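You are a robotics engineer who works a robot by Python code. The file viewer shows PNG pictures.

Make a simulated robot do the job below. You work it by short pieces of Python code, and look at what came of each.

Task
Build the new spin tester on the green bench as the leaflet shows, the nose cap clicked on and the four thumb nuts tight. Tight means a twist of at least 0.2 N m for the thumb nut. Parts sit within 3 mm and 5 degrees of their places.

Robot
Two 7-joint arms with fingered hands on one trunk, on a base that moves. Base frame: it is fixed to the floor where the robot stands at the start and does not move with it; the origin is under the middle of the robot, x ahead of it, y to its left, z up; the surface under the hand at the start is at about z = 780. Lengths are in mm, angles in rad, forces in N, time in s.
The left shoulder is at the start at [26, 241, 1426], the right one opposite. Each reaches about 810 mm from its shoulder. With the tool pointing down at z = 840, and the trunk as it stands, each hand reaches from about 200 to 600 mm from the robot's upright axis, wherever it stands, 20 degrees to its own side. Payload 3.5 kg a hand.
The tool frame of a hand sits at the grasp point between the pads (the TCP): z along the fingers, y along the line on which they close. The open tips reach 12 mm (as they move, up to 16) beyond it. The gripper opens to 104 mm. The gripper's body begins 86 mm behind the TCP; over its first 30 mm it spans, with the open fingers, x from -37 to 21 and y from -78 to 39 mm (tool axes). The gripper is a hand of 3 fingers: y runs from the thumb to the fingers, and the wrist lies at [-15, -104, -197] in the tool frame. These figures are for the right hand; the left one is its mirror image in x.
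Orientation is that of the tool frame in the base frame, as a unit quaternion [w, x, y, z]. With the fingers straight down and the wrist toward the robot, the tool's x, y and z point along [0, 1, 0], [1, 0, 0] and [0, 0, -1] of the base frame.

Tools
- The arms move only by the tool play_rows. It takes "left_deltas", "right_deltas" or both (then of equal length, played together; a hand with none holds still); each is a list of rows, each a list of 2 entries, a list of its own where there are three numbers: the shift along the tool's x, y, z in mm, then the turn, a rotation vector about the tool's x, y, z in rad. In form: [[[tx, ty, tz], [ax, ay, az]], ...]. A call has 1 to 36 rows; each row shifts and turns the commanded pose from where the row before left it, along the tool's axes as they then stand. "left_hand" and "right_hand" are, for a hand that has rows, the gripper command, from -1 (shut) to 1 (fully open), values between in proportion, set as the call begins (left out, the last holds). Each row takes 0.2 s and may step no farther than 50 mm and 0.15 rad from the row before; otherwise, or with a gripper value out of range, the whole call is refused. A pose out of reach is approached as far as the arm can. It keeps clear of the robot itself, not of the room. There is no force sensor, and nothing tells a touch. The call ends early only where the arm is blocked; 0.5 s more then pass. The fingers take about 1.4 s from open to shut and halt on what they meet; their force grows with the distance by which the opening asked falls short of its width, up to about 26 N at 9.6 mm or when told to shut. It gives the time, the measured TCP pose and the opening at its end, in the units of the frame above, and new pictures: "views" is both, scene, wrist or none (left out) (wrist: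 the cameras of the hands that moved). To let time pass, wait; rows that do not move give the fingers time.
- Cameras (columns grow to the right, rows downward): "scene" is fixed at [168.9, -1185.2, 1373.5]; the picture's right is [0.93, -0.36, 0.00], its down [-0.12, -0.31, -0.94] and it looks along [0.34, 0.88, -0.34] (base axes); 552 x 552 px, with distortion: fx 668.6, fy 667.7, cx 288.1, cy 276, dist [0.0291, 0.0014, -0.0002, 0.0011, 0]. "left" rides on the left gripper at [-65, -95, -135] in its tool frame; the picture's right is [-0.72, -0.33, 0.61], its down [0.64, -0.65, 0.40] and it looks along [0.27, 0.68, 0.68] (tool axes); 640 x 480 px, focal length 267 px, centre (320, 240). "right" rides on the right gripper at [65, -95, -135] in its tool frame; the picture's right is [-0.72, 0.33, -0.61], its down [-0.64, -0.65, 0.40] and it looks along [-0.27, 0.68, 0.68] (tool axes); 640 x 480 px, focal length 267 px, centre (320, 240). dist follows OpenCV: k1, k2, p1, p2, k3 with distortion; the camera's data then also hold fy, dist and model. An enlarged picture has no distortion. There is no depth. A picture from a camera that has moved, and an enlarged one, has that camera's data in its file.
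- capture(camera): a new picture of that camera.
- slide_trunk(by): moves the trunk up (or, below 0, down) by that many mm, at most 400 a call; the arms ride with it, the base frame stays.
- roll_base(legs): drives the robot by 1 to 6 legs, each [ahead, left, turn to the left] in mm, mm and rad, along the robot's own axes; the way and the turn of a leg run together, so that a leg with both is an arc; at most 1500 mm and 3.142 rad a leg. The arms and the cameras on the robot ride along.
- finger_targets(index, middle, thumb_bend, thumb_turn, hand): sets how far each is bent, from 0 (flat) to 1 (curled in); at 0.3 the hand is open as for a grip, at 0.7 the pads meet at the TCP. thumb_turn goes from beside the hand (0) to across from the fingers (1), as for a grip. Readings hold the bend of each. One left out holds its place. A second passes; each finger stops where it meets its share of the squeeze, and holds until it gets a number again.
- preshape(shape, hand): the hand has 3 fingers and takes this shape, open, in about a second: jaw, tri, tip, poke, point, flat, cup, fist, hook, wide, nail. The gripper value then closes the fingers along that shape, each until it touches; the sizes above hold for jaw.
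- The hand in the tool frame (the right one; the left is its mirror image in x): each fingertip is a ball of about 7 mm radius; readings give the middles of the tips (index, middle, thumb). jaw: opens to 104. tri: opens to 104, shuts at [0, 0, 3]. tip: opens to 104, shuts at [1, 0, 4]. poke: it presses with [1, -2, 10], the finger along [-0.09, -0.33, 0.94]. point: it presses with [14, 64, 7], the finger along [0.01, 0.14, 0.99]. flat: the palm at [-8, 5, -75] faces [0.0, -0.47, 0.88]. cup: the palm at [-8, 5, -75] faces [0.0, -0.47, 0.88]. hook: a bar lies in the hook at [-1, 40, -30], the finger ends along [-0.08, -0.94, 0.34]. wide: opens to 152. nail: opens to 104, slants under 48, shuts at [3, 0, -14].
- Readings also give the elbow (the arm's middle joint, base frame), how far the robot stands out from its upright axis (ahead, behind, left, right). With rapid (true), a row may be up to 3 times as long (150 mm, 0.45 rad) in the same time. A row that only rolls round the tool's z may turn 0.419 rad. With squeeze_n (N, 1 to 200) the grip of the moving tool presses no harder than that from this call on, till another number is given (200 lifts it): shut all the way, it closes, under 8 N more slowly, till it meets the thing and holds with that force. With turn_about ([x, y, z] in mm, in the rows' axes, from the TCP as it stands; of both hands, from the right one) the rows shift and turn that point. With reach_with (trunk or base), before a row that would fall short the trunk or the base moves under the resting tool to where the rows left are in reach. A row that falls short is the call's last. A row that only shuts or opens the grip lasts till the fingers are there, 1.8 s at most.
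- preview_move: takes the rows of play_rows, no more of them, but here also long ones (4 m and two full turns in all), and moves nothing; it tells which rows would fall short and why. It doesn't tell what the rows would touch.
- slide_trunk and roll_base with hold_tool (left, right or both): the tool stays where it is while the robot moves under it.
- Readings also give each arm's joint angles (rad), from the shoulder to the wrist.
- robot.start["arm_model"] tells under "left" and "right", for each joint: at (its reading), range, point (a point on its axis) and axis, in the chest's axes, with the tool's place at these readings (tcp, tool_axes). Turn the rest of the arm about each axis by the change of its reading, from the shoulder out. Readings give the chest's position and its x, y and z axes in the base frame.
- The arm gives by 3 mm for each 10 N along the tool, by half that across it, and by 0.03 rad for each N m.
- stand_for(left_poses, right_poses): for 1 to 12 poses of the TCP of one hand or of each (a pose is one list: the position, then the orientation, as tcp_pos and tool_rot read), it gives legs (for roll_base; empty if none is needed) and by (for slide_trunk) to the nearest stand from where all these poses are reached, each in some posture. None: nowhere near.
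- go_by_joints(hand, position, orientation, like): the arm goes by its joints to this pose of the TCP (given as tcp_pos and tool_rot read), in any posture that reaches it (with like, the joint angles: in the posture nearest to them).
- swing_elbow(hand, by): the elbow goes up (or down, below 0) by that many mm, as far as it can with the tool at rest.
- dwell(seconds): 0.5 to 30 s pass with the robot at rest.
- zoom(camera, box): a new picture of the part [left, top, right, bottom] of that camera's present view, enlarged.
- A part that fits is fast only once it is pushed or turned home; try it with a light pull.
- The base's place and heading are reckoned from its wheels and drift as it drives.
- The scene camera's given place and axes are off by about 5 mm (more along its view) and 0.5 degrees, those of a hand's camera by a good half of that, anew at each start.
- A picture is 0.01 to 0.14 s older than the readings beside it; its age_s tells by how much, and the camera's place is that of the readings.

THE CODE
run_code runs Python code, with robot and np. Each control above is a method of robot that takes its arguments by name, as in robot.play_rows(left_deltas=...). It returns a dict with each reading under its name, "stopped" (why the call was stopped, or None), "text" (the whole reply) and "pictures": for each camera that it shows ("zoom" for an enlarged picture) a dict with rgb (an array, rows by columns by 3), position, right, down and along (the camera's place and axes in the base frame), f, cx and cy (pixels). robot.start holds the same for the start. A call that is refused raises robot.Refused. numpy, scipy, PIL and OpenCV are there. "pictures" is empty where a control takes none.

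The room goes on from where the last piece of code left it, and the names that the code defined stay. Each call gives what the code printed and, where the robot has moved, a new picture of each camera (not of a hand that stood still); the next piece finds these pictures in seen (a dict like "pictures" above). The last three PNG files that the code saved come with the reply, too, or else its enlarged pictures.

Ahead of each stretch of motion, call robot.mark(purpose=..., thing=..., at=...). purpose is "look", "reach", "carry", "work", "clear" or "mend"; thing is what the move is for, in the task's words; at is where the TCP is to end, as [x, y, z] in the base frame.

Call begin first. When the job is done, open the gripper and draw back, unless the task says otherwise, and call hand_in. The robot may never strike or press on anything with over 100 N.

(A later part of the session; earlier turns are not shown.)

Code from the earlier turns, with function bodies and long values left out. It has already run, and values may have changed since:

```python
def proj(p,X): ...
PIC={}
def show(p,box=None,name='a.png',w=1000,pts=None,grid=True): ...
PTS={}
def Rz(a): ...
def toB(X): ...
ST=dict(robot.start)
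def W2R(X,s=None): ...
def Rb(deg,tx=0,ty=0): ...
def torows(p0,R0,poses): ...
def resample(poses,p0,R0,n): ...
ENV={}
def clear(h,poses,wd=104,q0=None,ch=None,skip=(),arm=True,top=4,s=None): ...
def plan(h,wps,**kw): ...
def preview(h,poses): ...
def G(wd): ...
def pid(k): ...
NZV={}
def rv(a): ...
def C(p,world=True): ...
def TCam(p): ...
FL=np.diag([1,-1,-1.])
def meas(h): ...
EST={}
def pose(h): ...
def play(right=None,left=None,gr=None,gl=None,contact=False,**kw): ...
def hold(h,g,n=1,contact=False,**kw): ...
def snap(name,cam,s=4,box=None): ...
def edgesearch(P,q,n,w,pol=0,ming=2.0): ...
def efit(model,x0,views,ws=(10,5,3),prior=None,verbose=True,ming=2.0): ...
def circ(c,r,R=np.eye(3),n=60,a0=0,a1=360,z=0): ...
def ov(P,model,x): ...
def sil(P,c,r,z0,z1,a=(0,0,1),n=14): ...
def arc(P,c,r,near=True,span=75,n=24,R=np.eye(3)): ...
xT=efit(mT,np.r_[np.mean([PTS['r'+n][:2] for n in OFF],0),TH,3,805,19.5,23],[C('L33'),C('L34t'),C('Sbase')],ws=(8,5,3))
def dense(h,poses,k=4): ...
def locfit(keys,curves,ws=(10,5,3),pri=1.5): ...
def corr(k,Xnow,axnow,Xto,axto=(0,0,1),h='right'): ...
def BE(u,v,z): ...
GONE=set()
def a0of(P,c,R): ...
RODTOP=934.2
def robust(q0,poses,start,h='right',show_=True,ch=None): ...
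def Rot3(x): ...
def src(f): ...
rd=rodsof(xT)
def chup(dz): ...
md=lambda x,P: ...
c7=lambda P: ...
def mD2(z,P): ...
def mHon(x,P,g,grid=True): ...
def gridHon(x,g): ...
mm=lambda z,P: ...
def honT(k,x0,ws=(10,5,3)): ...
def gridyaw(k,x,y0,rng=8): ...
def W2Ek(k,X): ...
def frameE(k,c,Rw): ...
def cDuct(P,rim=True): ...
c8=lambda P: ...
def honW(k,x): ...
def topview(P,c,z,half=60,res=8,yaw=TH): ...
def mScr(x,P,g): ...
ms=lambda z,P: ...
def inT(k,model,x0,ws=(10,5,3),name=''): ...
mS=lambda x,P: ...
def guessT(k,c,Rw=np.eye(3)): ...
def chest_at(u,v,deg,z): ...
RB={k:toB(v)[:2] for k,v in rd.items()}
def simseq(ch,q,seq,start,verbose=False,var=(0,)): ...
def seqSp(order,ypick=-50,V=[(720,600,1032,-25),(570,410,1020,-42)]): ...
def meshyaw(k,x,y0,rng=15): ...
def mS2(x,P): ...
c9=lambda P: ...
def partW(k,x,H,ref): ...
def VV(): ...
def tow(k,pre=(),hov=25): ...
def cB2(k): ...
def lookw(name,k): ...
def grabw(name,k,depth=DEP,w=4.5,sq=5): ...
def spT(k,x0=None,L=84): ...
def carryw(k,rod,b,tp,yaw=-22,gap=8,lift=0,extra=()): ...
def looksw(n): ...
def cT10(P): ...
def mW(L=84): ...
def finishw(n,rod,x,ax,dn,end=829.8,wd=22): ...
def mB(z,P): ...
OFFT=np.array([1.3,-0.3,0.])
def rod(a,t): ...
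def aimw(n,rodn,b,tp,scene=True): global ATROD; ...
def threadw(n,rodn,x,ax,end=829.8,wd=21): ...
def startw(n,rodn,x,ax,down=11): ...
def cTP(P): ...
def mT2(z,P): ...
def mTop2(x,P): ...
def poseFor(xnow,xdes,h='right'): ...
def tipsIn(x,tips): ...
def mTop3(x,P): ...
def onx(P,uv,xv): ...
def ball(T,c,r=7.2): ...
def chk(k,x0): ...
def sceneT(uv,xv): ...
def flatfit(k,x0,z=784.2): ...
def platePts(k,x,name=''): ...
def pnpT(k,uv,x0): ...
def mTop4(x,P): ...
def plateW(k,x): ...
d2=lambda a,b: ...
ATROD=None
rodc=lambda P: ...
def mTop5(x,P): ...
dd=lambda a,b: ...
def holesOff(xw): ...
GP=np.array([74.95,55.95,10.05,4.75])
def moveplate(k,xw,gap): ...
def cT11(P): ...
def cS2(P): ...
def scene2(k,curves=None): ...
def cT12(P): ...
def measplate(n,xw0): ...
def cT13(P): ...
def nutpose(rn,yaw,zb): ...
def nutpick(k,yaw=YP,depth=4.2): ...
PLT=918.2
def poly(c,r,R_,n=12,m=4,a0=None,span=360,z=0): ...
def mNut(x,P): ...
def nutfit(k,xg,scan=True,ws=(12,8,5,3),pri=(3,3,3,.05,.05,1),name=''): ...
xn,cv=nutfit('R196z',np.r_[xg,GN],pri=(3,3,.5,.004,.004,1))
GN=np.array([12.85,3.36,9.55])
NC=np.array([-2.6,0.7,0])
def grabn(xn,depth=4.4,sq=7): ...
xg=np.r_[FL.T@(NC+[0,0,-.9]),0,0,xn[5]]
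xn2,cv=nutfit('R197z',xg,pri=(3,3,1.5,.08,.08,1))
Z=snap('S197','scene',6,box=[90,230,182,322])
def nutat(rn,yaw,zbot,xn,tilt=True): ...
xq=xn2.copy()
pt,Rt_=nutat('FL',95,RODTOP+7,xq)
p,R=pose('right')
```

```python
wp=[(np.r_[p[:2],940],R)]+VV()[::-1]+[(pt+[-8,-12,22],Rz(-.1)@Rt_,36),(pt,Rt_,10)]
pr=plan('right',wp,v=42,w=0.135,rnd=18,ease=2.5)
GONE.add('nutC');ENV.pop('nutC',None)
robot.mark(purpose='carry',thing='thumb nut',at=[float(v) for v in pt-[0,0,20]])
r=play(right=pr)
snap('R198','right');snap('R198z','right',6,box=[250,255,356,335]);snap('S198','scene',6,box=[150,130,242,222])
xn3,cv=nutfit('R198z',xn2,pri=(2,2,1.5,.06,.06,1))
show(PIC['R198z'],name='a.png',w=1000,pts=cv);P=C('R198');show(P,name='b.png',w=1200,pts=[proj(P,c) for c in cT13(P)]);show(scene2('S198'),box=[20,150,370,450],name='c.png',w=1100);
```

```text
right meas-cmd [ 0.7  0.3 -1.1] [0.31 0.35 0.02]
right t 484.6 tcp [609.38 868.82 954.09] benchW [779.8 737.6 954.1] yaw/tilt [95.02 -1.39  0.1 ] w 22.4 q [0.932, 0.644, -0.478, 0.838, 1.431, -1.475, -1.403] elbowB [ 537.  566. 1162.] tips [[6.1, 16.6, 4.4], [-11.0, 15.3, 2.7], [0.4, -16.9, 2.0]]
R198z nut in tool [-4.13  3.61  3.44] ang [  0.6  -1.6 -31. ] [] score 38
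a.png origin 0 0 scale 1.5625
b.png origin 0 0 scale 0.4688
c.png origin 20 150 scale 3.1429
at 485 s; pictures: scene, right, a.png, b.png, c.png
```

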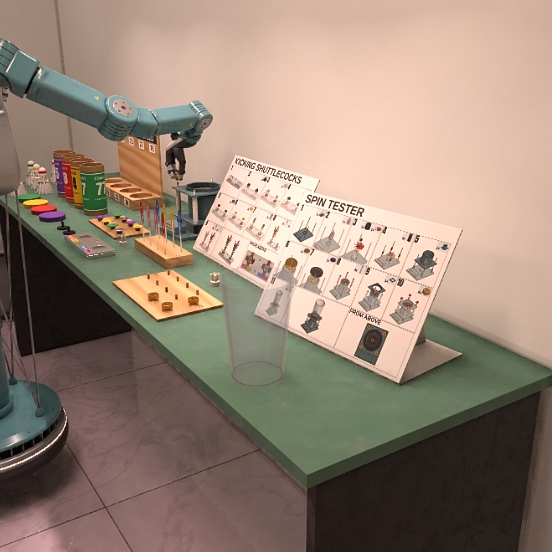

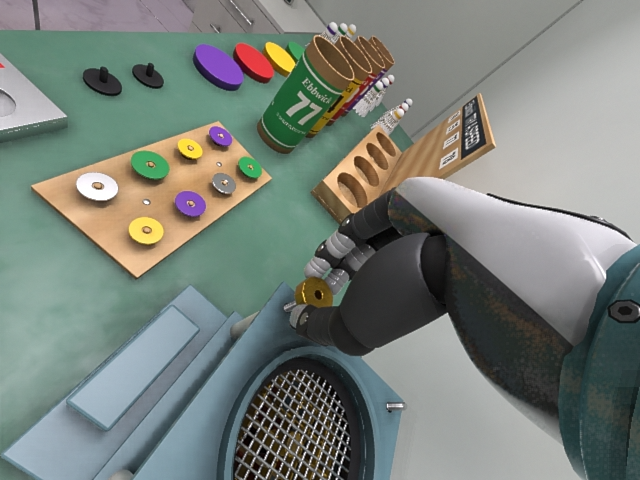

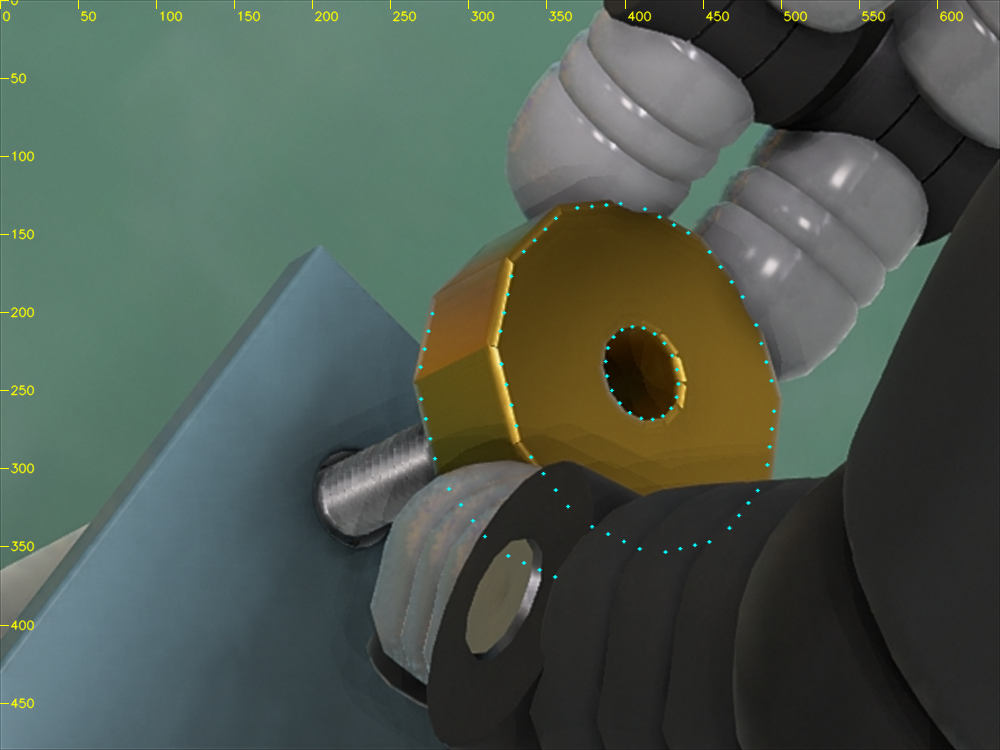

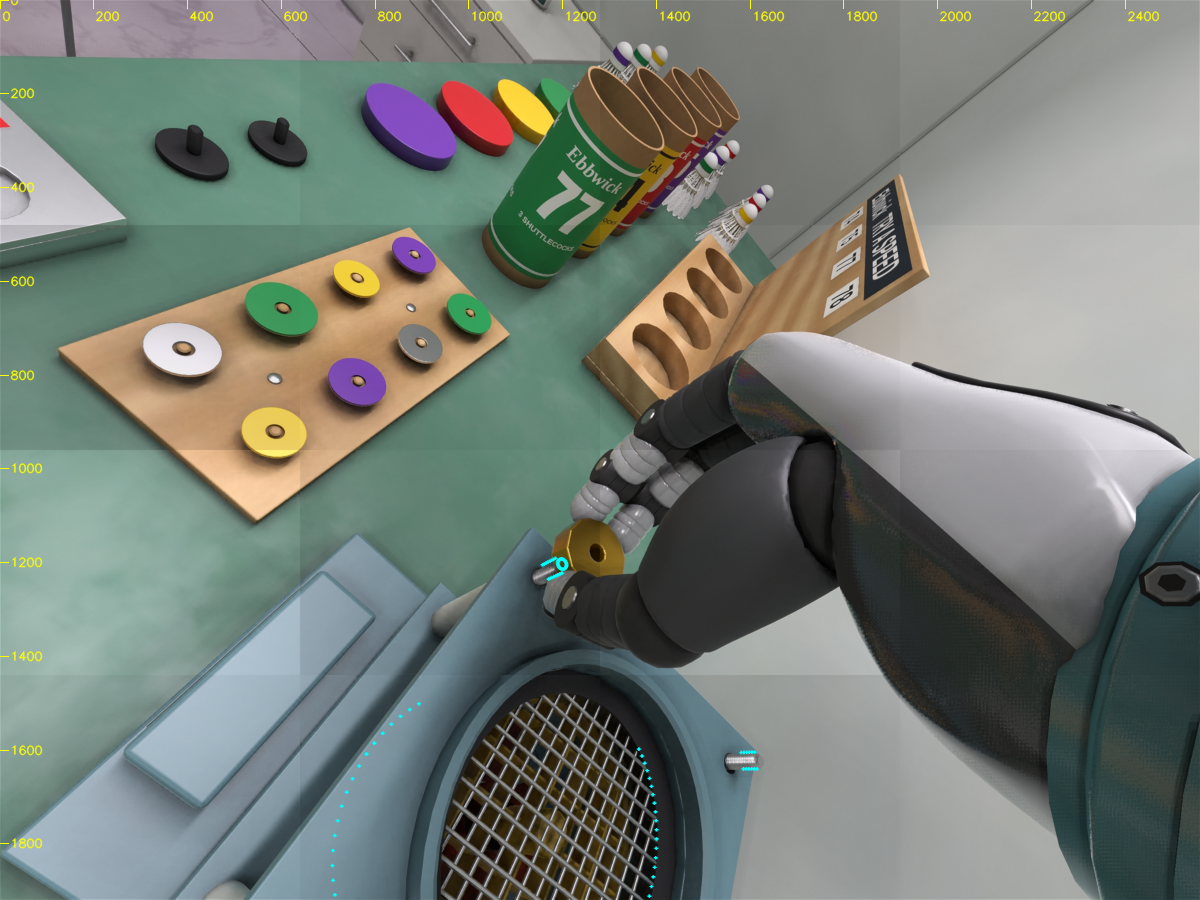

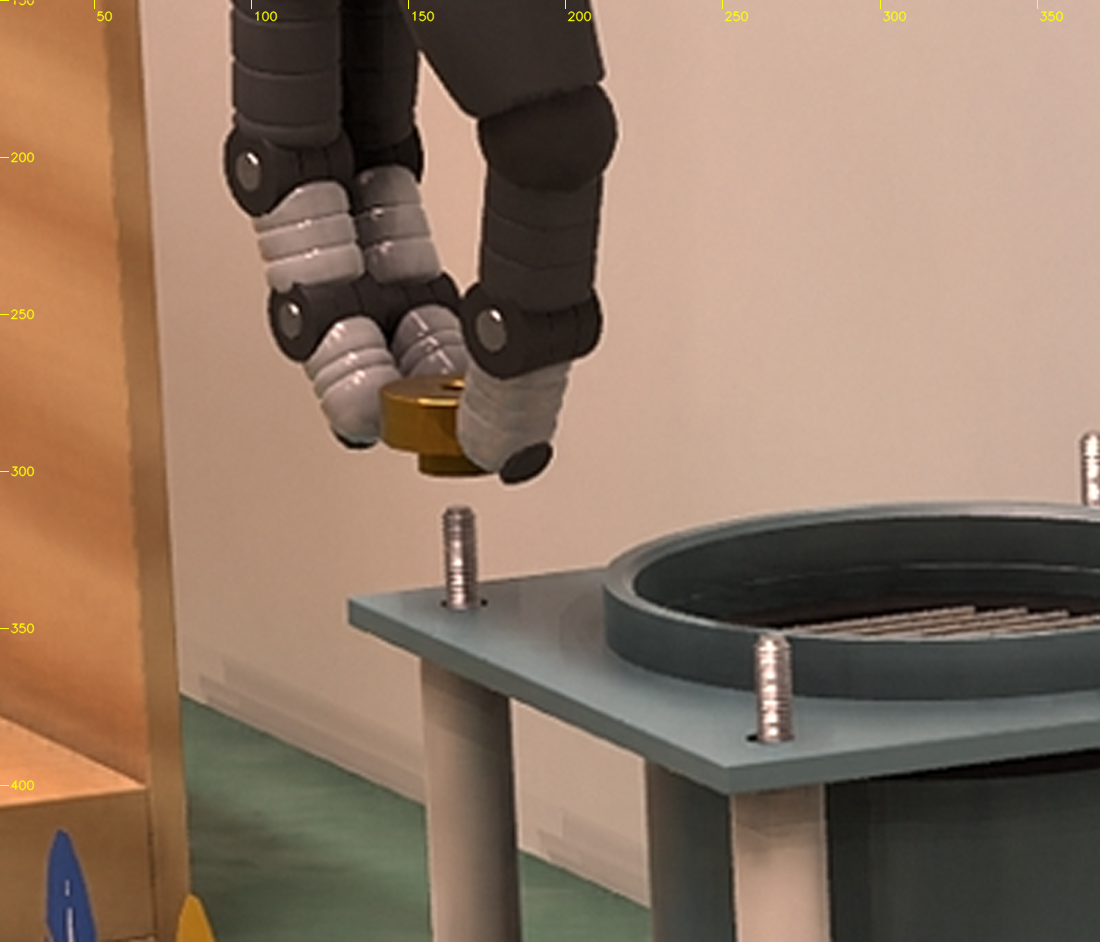

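```python
xPW=np.r_[xT[:2],918.15,0,0,xT[2]-np.radians(.15)]
NUTON={}
def cT14(P):
    out=[]
    for k in rd:
        if k in NUTON:continue
        out+=sil(P,rd[k],2.97,920,(926 if k==ATROD else 932),n=8)
        if k!=ATROD:out+=[arc(P,np.r_[rd[k][:2],RODTOP],1.97,near=False,span=70,n=8)]
    c=xPW[:3];R_=Rz(xPW[5]);a0=a0of(P,c,R_);hw=GP[0]
    out+=[circ(c+[0,0,10.05],55.95,R_,40,a0+100,a0+260),circ(c+[0,0,8.85],50.94,R_,30,a0+110,a0+250),circ(c+[0,0,10.05],52.66,R_,20,a0-60,a0+60)]
    for k in range(4):
        Rk=R_@Rz(k*np.pi/2);dk=Rk.T@(P['position']-c);z=-GP[3] if dk[0]>hw+15 else 0
        if abs(dk[0]-hw)>15:out.append(np.linspace(c+Rk@[hw,-hw+3,z],c+Rk@[hw,hw-3,z],30))
    return [c for c in out if (((c-P['position'])@P['along'])>15).all()]
ATROD='FL'
locfit(['R198'],cT14,ws=(14,8,4,2.5));P=C('R198');Z=C('R198z');S=scene2('S198')
def mNutW(x,P):
    R_=Rot3(x[3:6]);c=np.array(x[:3]);a=R_[:,2];r,rh,H=GN;a0=a0of(P,c,R_)
    if P['cam']=='scene':
        return sil(P,c,12.65,-8.5,-1.2,a=a,n=6)+sil(P,c,RBOSS,-13.5,-11.5,a=a,n=3)+[circ(c,12.6,R_,16,a0+100,a0+260),circ(c-a*9.8,12.6,R_,16,a0-80,a0+80),circ(c-a*14,RBOSS,R_,10,a0-70,a0+70),circ(c-a*.3,12.6,R_,16,a0-80,a0+80)]
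    return poly(c,r,R_)+[circ(c,rh,R_,20)]+[l for i,l in enumerate(poly(c,r,R_,z=-H)) if i in VIS]
RBOSS=7.0
def nutW(k,kz,ks,xn,rn,pri=(2,2,2,.04,.04,1)):
    global VIS
    Z=C(kz);S=scene2(ks);x0=plateW(k,xn);a0=a0of(Z,x0[:3],Rot3(x0[3:6]));VIS=[i for i in range(12) if abs(((i+.5)*30-a0+180)%360-180)<70]
    x=efit(mNutW,x0,[Z,S],ws=(6,4,2.5),prior=pri);a=Rot3(x[3:6])[:,2];b=x[:3]-14*a
    print('bottom off',(toB(b)[:2]-RB[rn]).round(2),'top off',(toB(x[:3])[:2]-RB[rn]).round(2),'bottom z',b[2].round(2),'above tip',(b[2]-RODTOP).round(2));xi=guessT(k,x[:3],Rot3(x[3:6]));print('in tool',(FL@xi[:3]).round(2),np.degrees(xi[3:]).round(1))
    show(Z,name='a.png',w=1000,pts=ov(Z,mNutW,x)+[proj(Z,c) for c in sil(Z,rd[rn],2.97,920,932)]);q=proj(S,x[None,:3])[0];show(S,box=[q[0]-70,q[1]-40,q[0]+70,q[1]+75],name='c.png',w=1000,pts=ov(S,mNutW,x)+[proj(S,c) for c in sil(S,rd[rn],2.97,920,932)])
    return x,xi
xg=xn2.copy();xg[5]=xn3[5];xg[3:5]=(xn2[3:5]+xn3[3:5])/2
xnw,xi=nutW('R198','R198z','S198',xg,'FL')
```

```text
R198 nz [-0.88 -1.22 -0.03] [0.38 0.01 0.08] inl 105 / 116
fit [601.33 890.85 955.27  -0.03   0.02   2.92] inliers 64 of 160 rms 0.61
bottom off [ 0.07 -1.1 ] top off [ 0.39 -0.79] bottom z 941.28 above tip 7.08
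in tool [-2.24  0.91 -0.42] [  2.8  -1.5 -32.3]
a.png origin 0 0 scale 1.5625
Traceback (most recent call last):
  File "code354", line 31, in <module>
    xnw,xi=nutW('R198','R198z','S198',xg,'FL')
           ~~~~^^^^^^^^^^^^^^^^^^^^^^^^^^^^^^^
  File "code354", line 28, in nutW
    show(Z,name='a.png',w=1000,pts=ov(Z,mNutW,x)+[proj(Z,c) for c in sil(Z,rd[rn],2.97,920,932)]);q=proj(S,x[None,:3])[0];show(S,box=[q[0]-70,q[1]-40,q[0]+70,q[1]+75],name='c.png',w=1000,pts=ov(S,mNutW,x)+[proj(S,c) for c in sil(S,rd[rn],2.97,920,932)])
                                                                                                                                      ~^^^
IndexError: invalid index to scalar variable.
at 485 s; pictures: a.png
```

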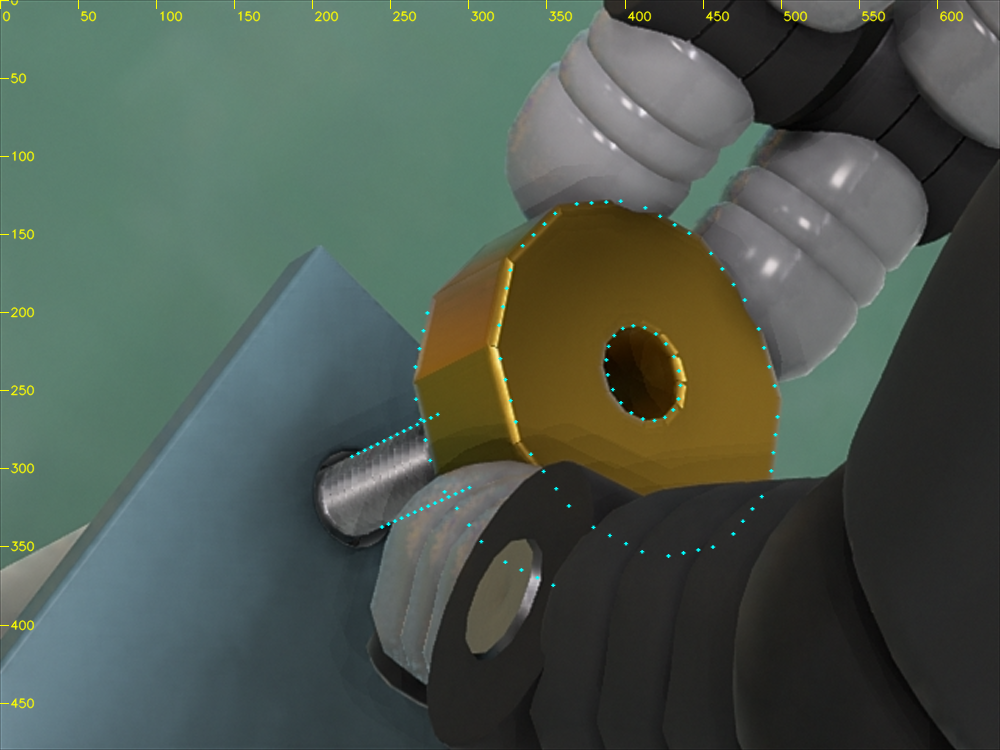

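```python
def nutW(k,kz,ks,xn,rn,pri=(2,2,2,.04,.04,1),ws=(6,4,2.5)):
    global VIS
    Z=C(kz);S=scene2(ks);x0=plateW(k,xn);a0=a0of(Z,x0[:3],Rot3(x0[3:6]));VIS=[i for i in range(12) if abs(((i+.5)*30-a0+180)%360-180)<70]
    x=efit(mNutW,x0,[Z,S] if rn!='BR' else [Z],ws=ws,prior=pri);a=Rot3(x[3:6])[:,2];b=x[:3]-14*a
    print('bottom off',(toB(b)[:2]-RB[rn]).round(2),'top off',(toB(x[:3])[:2]-RB[rn]).round(2),'bottom z',b[2].round(2),'above tip',(b[2]-RODTOP).round(2));xi=guessT(k,x[:3],Rot3(x[3:6]));print('in tool',(FL@xi[:3]).round(2),np.degrees(xi[3:]).round(1))
    show(Z,name='a.png',w=1000,pts=ov(Z,mNutW,x)+[proj(Z,c) for c in sil(Z,rd[rn],2.97,920,932)]);q=np.ravel(proj(S,x[:3]));show(S,box=[q[0]-70,q[1]-40,q[0]+70,q[1]+75],name='c.png',w=1000,pts=ov(S,mNutW,x)+[proj(S,c) for c in sil(S,rd[rn],2.97,920,932)])
    return x,xi
xnw,xi=nutW('R198','R198z','S198',xg,'FL')
```

```text
fit [601.33 890.85 955.27  -0.03   0.02   2.92] inliers 64 of 160 rms 0.61
bottom off [ 0.07 -1.1 ] top off [ 0.39 -0.79] bottom z 941.28 above tip 7.08
in tool [-2.24  0.91 -0.42] [  2.8  -1.5 -32.3]
a.png origin 0 0 scale 1.5625
c.png origin 95 233 scale 7.1429
at 485 s; pictures: a.png, c.png
```

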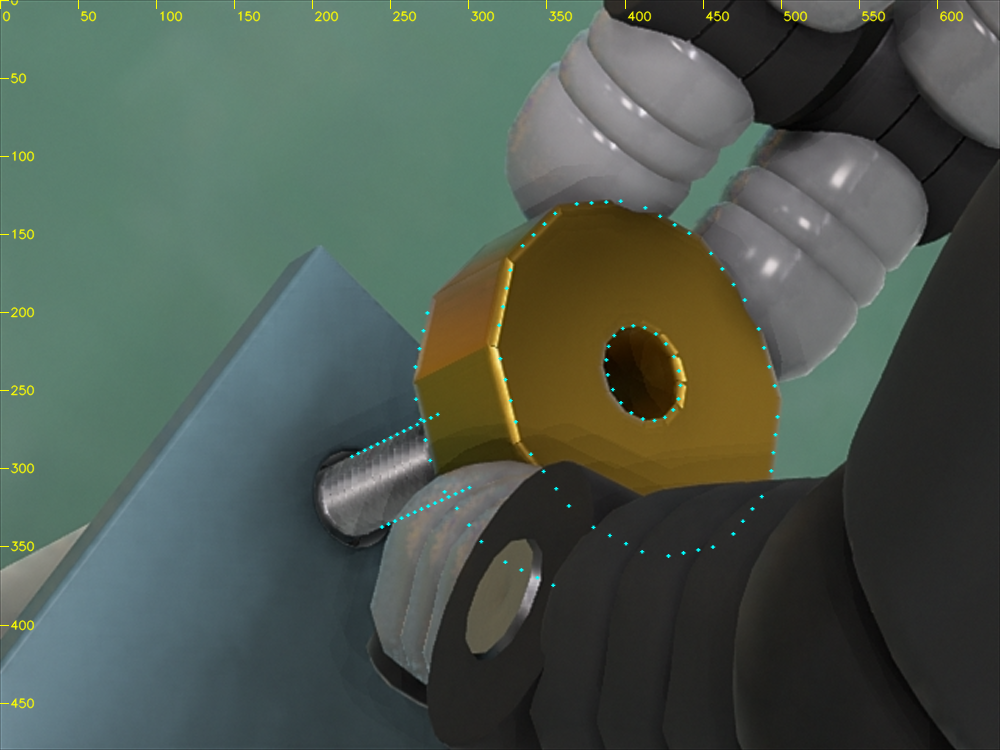

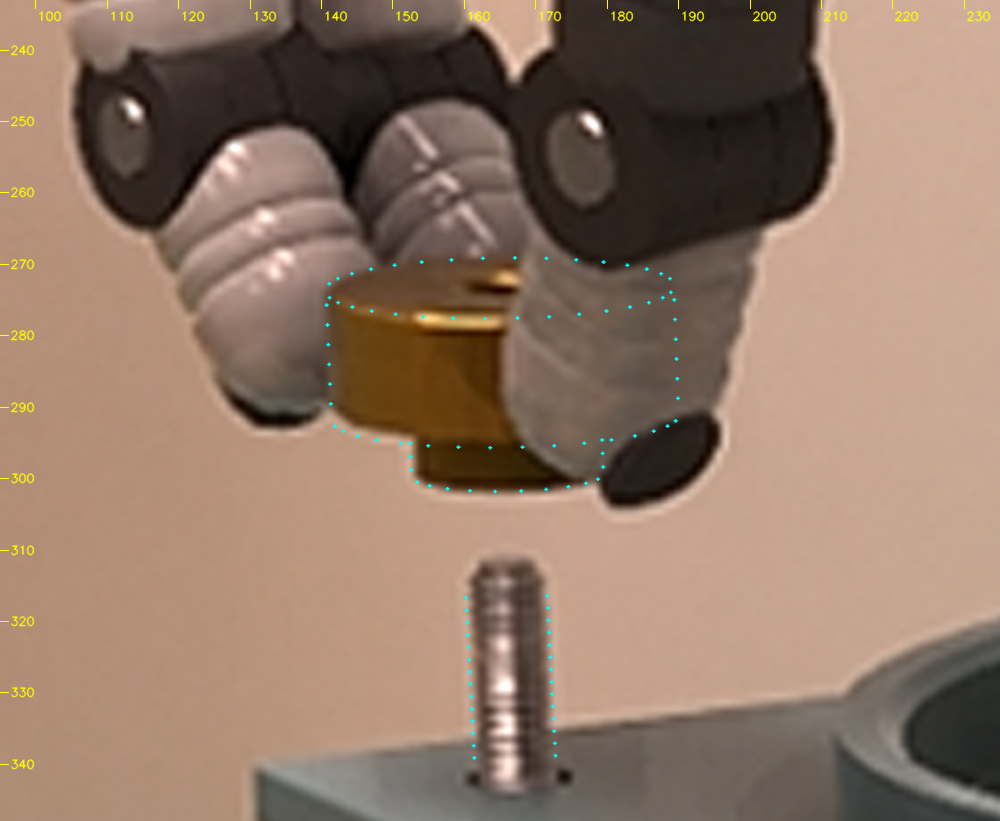

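```python
def nutto(k,xnw,rn,zbot,f=.7):
    a=Rot3(xnw[3:6])[:,2];b=xnw[:3]-14*a;a2=a*f+np.array([0,0,1.])*(1-f)
    return corr(k,b,a2,np.r_[rd[rn][:2],zbot])
pt,Rt_=nutto('R198',xnw,'FL',RODTOP+3)
r=play(right=plan('right',[(pt,Rt_,3),(pt-[0,0,7],Rt_,2.5)],rnd=1,ease=1.5),contact=True)
def nutlook(n,xi,rn,**k):
    snap('R%d'%n,'right');snap('R%dz'%n,'right',6,box=[250,255,356,335]);snap('S%d'%n,'scene',6,box=[150,130,242,222])
    locfit(['R%d'%n],cT14,ws=(14,8,4,2.5))
    return nutW('R%d'%n,'R%dz'%n,'S%d'%n,xi,rn,**k)
xnw,xi=nutlook(199,xi,'FL',ws=(12,8,4,2.5))
```

```text
right meas-cmd [ 1.3 -1.1  0.5] [ 0.01  0.06 -0.03]
right t 486.0 tcp [608.93 869.62 942.96] benchW [779.5 738.4 943. ] yaw/tilt [95.05 -2.15 -0.92] w 22.4 q [0.908, 0.641, -0.468, 0.829, 1.436, -1.447, -1.438] elbowB [ 536.  563. 1158.] tips [[6.0, 16.9, 2.9], [-11.0, 15.3, 2.7], [0.4, -16.9, 2.0]]
R199 nz [-3.26  1.37 -2.53] [-0.   -1.46  0.18] inl 85 / 97
fit [600.65 889.77 945.53  -0.05   0.04   2.97] inliers 46 of 160 rms 0.63
bottom off [-1.17 -2.25] top off [-0.51 -1.7 ] bottom z 931.55 above tip -2.65
in tool [-0.34 -2.1  -4.32] [  3.6  -5.3 -29.8]
a.png origin 0 0 scale 1.5625
c.png origin 95 252 scale 7.1429
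at 486 s; pictures: scene, right, a.png, c.png
```

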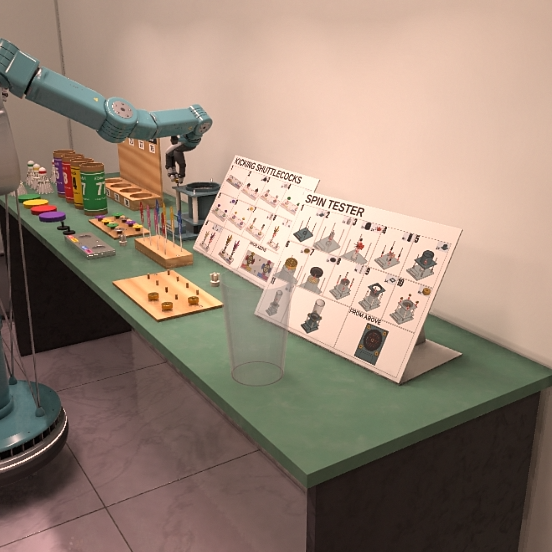

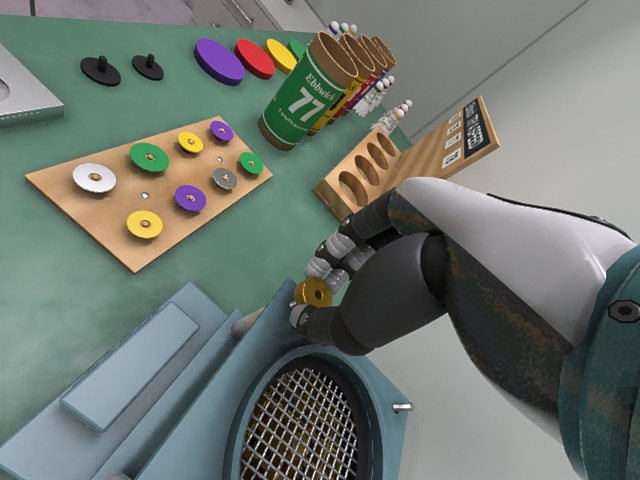

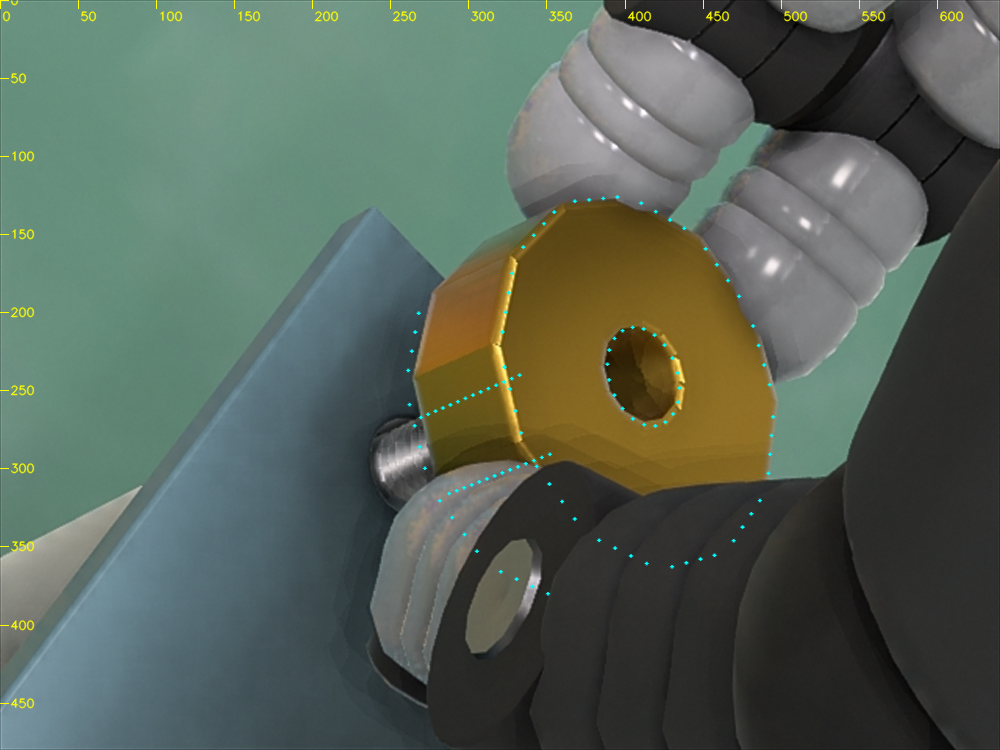

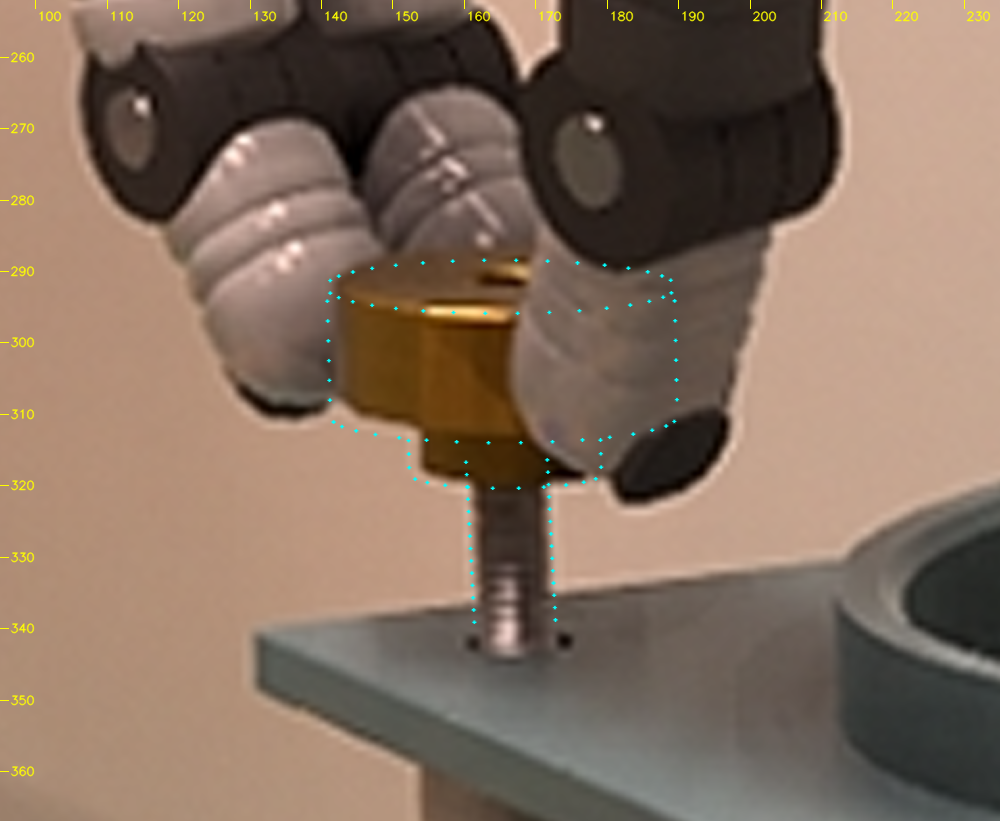

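```python
NZV.pop(pid('R199'),None)
def nutS(ks,rn,z0,box=True,tilt=True):
    """nut from the scene camera alone: side offset, top height, roll"""
    S=scene2(ks);rt=S['right'].copy();rt[2]=0;rt/=np.linalg.norm(rt);al=np.array([-rt[1],rt[0],0])
    def mk(e):
        w=rv(al*e[2]);a=w[:,2];return np.r_[np.r_[rd[rn][:2],e[1]]+e[0]*rt,(al*e[2])[:2],0]
    e=efit(lambda e,P:mNutW(mk(e),P),[0,z0,0],[S],ws=(6,4,2.5,1.5),prior=[1.5,3,.04],verbose=False)
    print(ks,rn,'side',e[0].round(2),'top',e[1].round(2),'bottom above plate',(e[1]-14-PLT).round(2),'roll',np.degrees(e[2]).round(1))
    q=np.ravel(proj(S,mk(e)[:3]))
    if box:show(S,box=[q[0]-70,q[1]-40,q[0]+70,q[1]+65],name='c.png',w=900,pts=ov(S,mNutW,mk(e)))
    return e
nutS('S198','FL',955,box=False);nutS('S199','FL',945.3,box=False)
p,R=pose('right');p1=p+np.array([-0.7,0.6,0])
r=play(right=[(p1-[0,0,1],R),(p1-[0,0,2.5],R),(p1-[0,0,4],R)],contact=True)
snap('S200','scene',6,box=[150,130,242,222]);e=nutS('S200','FL',942)
Z=snap('R200z','right',6,box=[250,255,356,335]);show(Z,name='a.png',w=900,pts=cv);
```

```text
S198 FL side 0.74 top 955.26 bottom above plate 23.06 roll -0.8
S199 FL side 0.99 top 945.61 bottom above plate 13.41 roll 0.8
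right meas-cmd [ 1.1 -1.4  0.9] [ 0.04  0.09 -0.03]
right t 486.8 tcp [608.23 870.22 938.96] benchW [778.9 739.1 939. ] yaw/tilt [95.05 -2.15 -0.92] w 22.5 q [0.902, 0.637, -0.468, 0.824, 1.436, -1.438, -1.443] elbowB [ 531.  565. 1156.] tips [[6.4, 16.1, 3.4], [-11.0, 15.3, 2.7], [0.4, -16.9, 2.0]]
S200 FL side 0.47 top 941.65 bottom above plate 9.45 roll 0.4
c.png origin 96 258 scale 6.4286
a.png origin 0 0 scale 1.4062
at 487 s; pictures: scene, right, c.png, a.png
```

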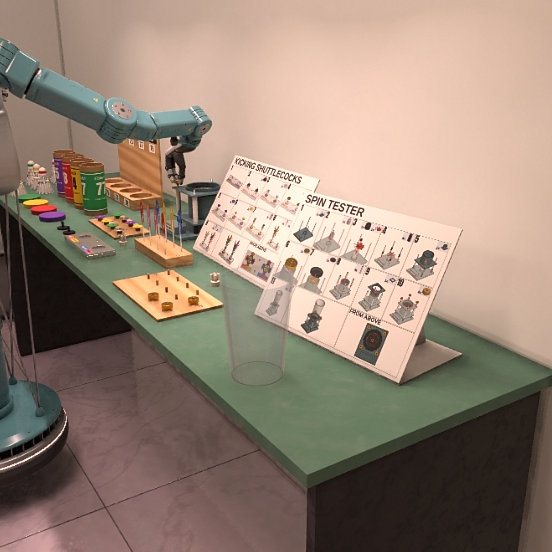

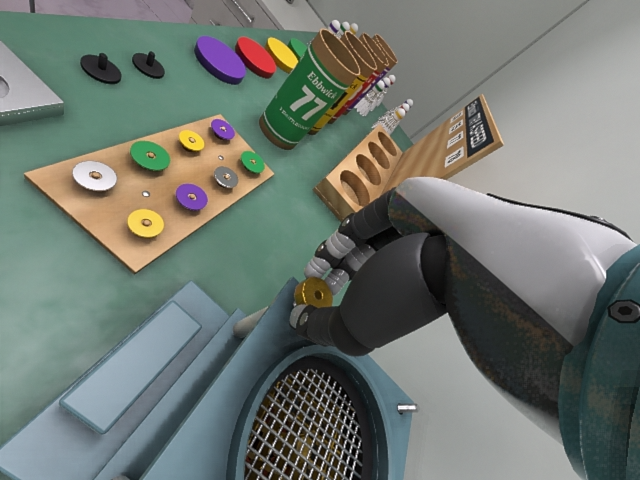

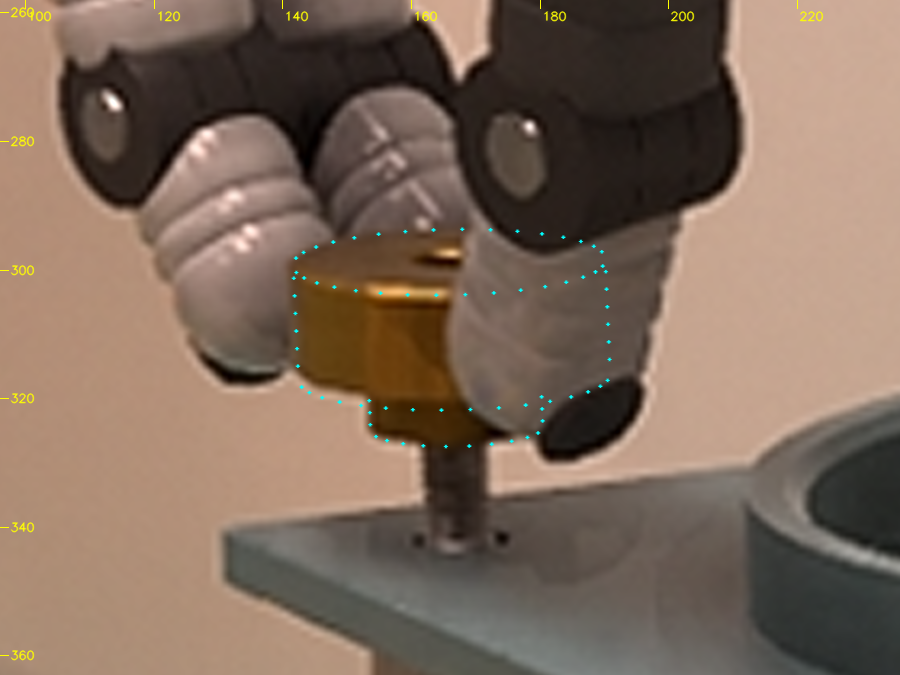

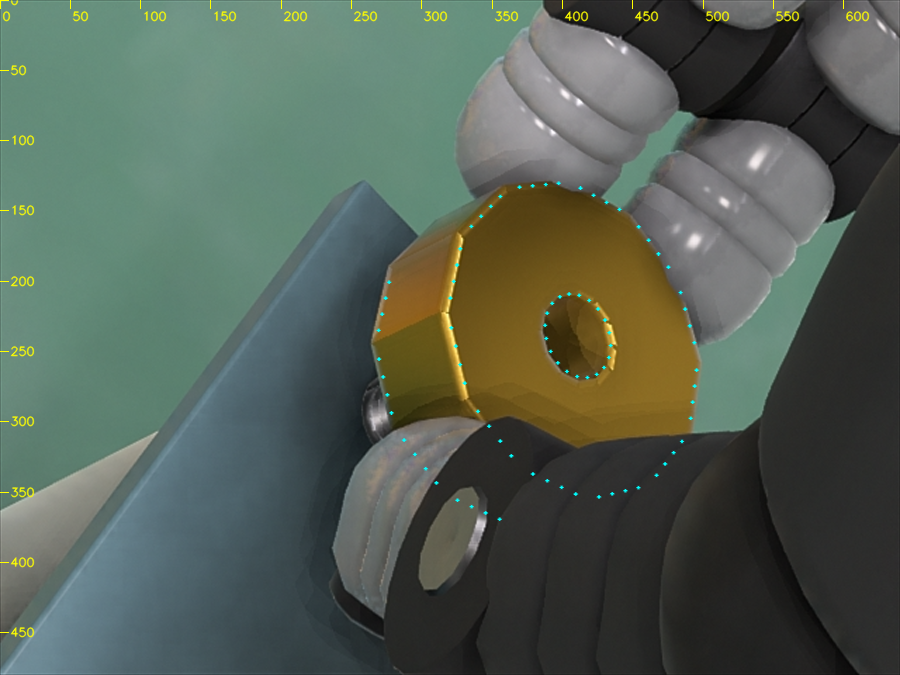

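```python
p,R=pose('right');p1=p+np.array([-0.2,0.2,0])
r=play(right=[(p1-[0,0,1.5],R),(p1-[0,0,3],R),(p1-[0,0,4.5],R)],contact=True)
snap('S201','scene',6,box=[150,130,242,222]);e=nutS('S201','FL',937.5)
Z=snap('R201z','right',6,box=[250,255,356,335]);show(Z,name='a.png',w=900,pts=cv);
```

```text
right meas-cmd [ 1.2 -1.8  0.5] [-0.04  0.04 -0.04]
right t 487.7 tcp [608.03 870.42 934.46] benchW [778.7 739.4 934.5] yaw/tilt [95.05 -2.15 -0.92] w 22.4 q [0.904, 0.63, -0.468, 0.805, 1.433, -1.433, -1.459] elbowB [ 533.  568. 1154.] tips [[6.4, 16.1, 3.4], [-11.0, 15.3, 2.7], [0.5, -17.3, 1.7]]
S201 FL side 0.68 top 936.24 bottom above plate 4.04 roll 0.5
c.png origin 97 269 scale 6.4286
a.png origin 0 0 scale 1.4062
at 488 s; pictures: scene, right, c.png, a.png
```

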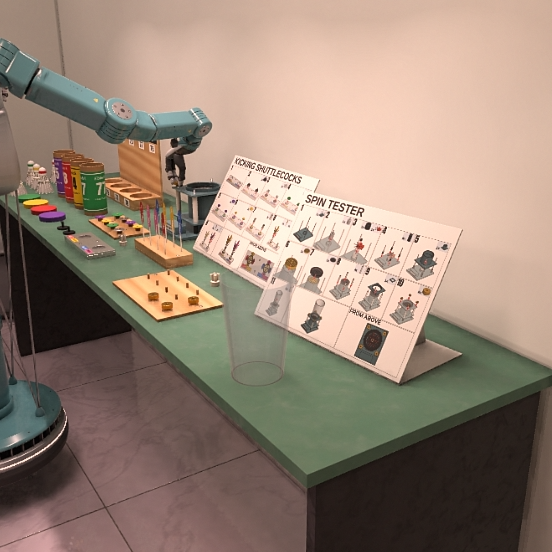

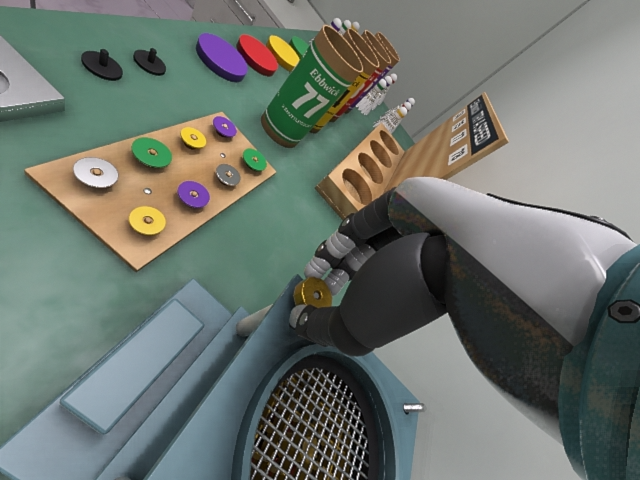

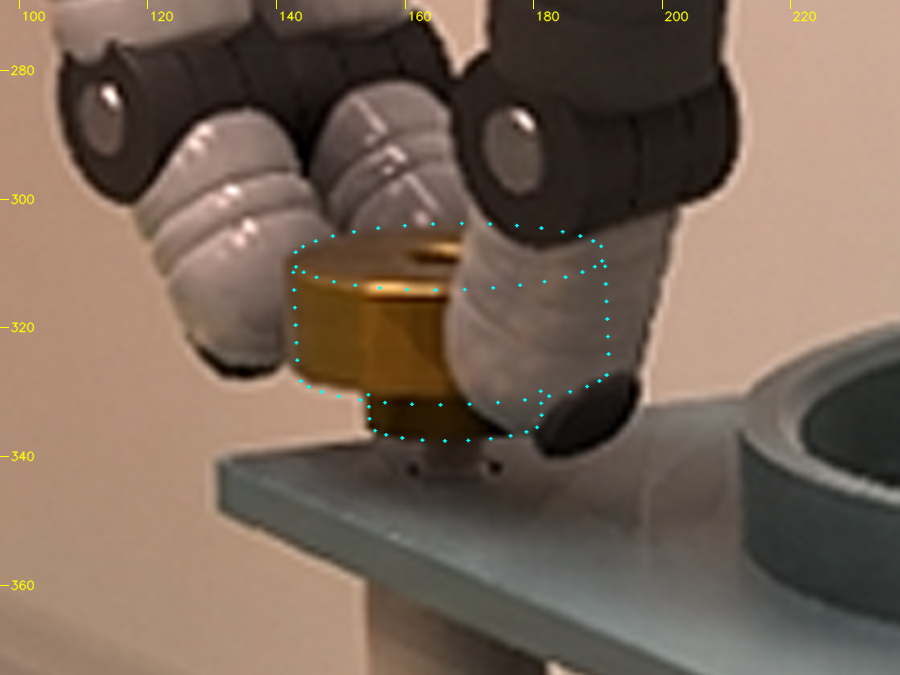

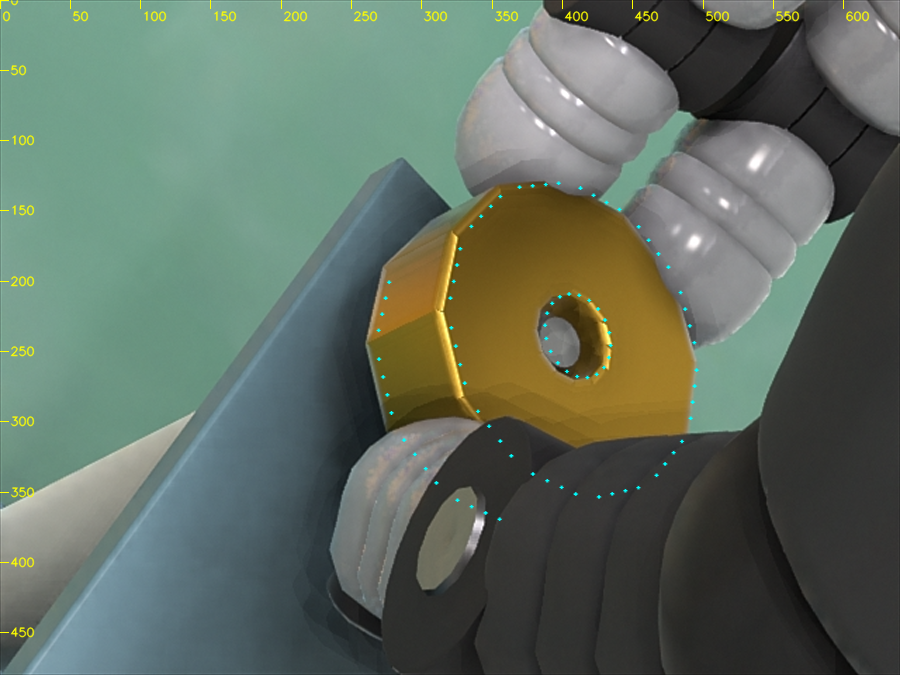

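```python
p,R=pose('right');tN=np.array([-2.3,0.9,-0.3]);pm,Rm=meas('right')
print('cmd axis',(p+R@tN).round(2),'meas axis',(pm+Rm@tN).round(2),'model',(W2R(np.r_[rd['FL'][:2],936])+OFFT).round(2),W2R(np.r_[rd['FL'][:2],936]).round(2))
def turnrows(axis,tN,ddeg,dz=0.,step=12.,h='right'):
    """poses that turn the hand about the upright through axis (xy), feeding dz down"""
    p,R=pose(h);c0=p+R@tN;n=max(2,int(np.ceil(abs(ddeg)/step))+1);out=[]
    s=np.arange(1,n+1)/n;s=s-np.sin(2*np.pi*s)/(2*np.pi)*.45
    for f in s:
        Rn=Rz(np.radians(ddeg)*f)@R;g=min(1,f*3);c=np.r_[c0[:2]*(1-g)+np.array(axis[:2])*g,c0[2]-dz*f];out.append((c-Rn@tN,Rn))
    return out
ax=((pm+Rm@tN)+(p+R@tN))/2
robot.mark(purpose='work',thing='thumb nut',at=[float(v) for v in p-[0,0,2]])
ps=[(p-[0,0,1.2],R)]
play(right=ps,contact=True)
ps=turnrows(ax,tN,-85,dz=0.8,step=8)
print(len(ps),max(np.linalg.norm(r_[1]) for r_ in torows(*pose('right'),ps)))
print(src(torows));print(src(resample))
```

```text
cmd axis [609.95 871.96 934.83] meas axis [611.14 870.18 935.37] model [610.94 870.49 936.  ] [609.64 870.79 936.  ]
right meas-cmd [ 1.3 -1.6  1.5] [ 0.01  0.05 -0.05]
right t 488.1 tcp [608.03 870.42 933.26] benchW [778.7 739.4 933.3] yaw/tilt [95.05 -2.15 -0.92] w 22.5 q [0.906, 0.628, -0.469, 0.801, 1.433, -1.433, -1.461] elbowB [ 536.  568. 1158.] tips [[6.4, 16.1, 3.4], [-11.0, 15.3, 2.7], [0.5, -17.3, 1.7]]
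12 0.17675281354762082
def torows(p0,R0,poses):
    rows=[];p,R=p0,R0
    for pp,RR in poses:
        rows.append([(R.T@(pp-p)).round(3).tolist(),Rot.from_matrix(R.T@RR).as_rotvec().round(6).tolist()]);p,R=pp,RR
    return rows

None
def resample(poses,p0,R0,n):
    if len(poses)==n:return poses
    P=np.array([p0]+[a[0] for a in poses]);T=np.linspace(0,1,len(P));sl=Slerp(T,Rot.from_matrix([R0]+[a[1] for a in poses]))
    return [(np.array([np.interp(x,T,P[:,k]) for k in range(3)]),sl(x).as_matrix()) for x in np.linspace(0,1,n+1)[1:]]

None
at 488 s; pictures: scene, 3070_zoom.png, 3072_zoom.png
```

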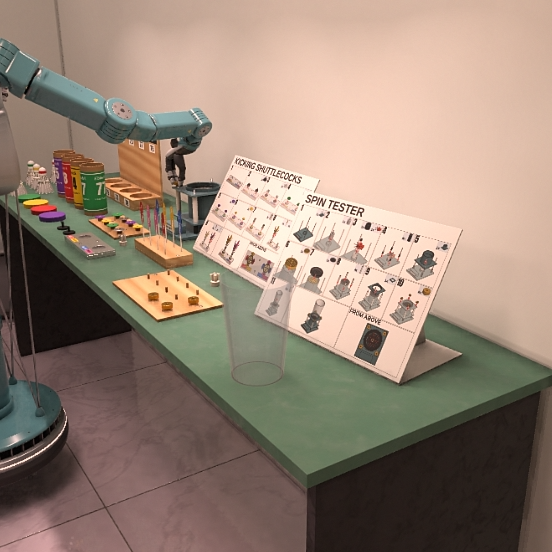

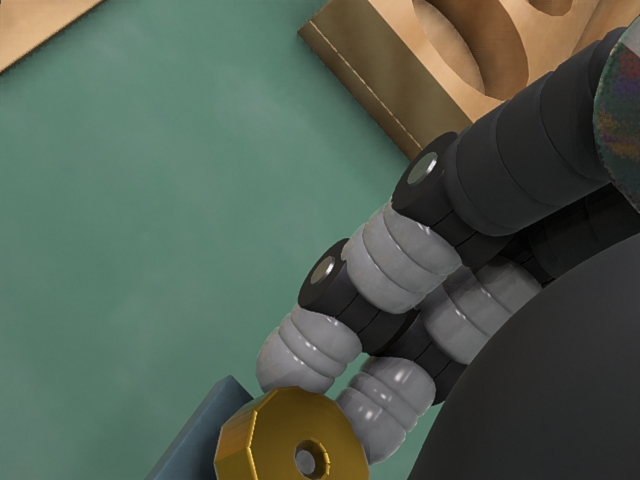

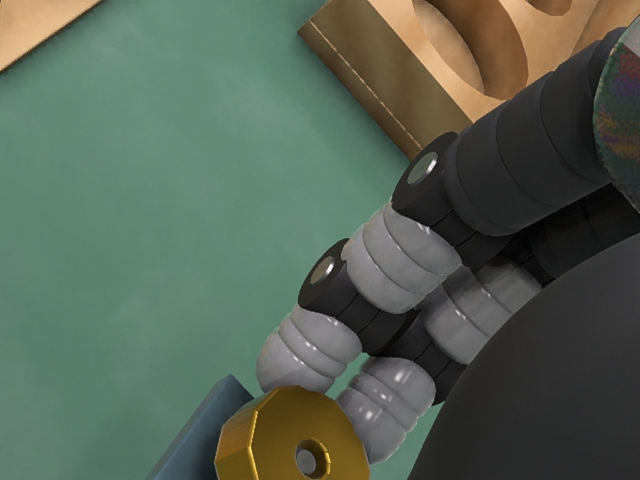

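```python
p,R=pose('right');pm,Rm=meas('right')
EST['right']=(np.r_[p[:2]+np.array([1.1,-1.4]),p[2]],R)
p,R=pose('right');ax=p+R@tN
ps=turnrows(ax,tN,-85,dz=0.5,step=6.3)
print(len(ps),max(np.linalg.norm(r_[1]) for r_ in torows(*pose('right'),ps)))
r=play(right=ps,contact=True,gr=G(12),squeeze_n=10)
snap('S202','scene',6,box=[150,130,242,222]);e=nutS('S202','FL',935.5)
Z=snap('R202z','right',6,box=[250,255,356,335]);show(Z,name='a.png',w=900,pts=cv);
```

```text
15 0.1430836377228368
right meas-cmd [-0.8  0.4  1.7] [ 0.23 -0.25 -0.03]
right t 491.3 tcp [609.35 872.33 932.76] benchW [780.4 741.  932.8] yaw/tilt [10.05 -2.15 -0.92] w 20.2 q [0.459, 0.623, -0.337, 1.627, 0.34, -1.218, 0.564] elbowB [ 459.  529. 1084.] tips [[6.4, 16.1, 3.4], [-11.8, 14.9, 4.2], [-0.7, -16.8, 2.3]]
S202 FL side -0.25 top 935.84 bottom above plate 3.64 roll -0.4
c.png origin 95 269 scale 6.4286
a.png origin 0 0 scale 1.4062
at 491 s; pictures: scene, right, c.png, a.png
```

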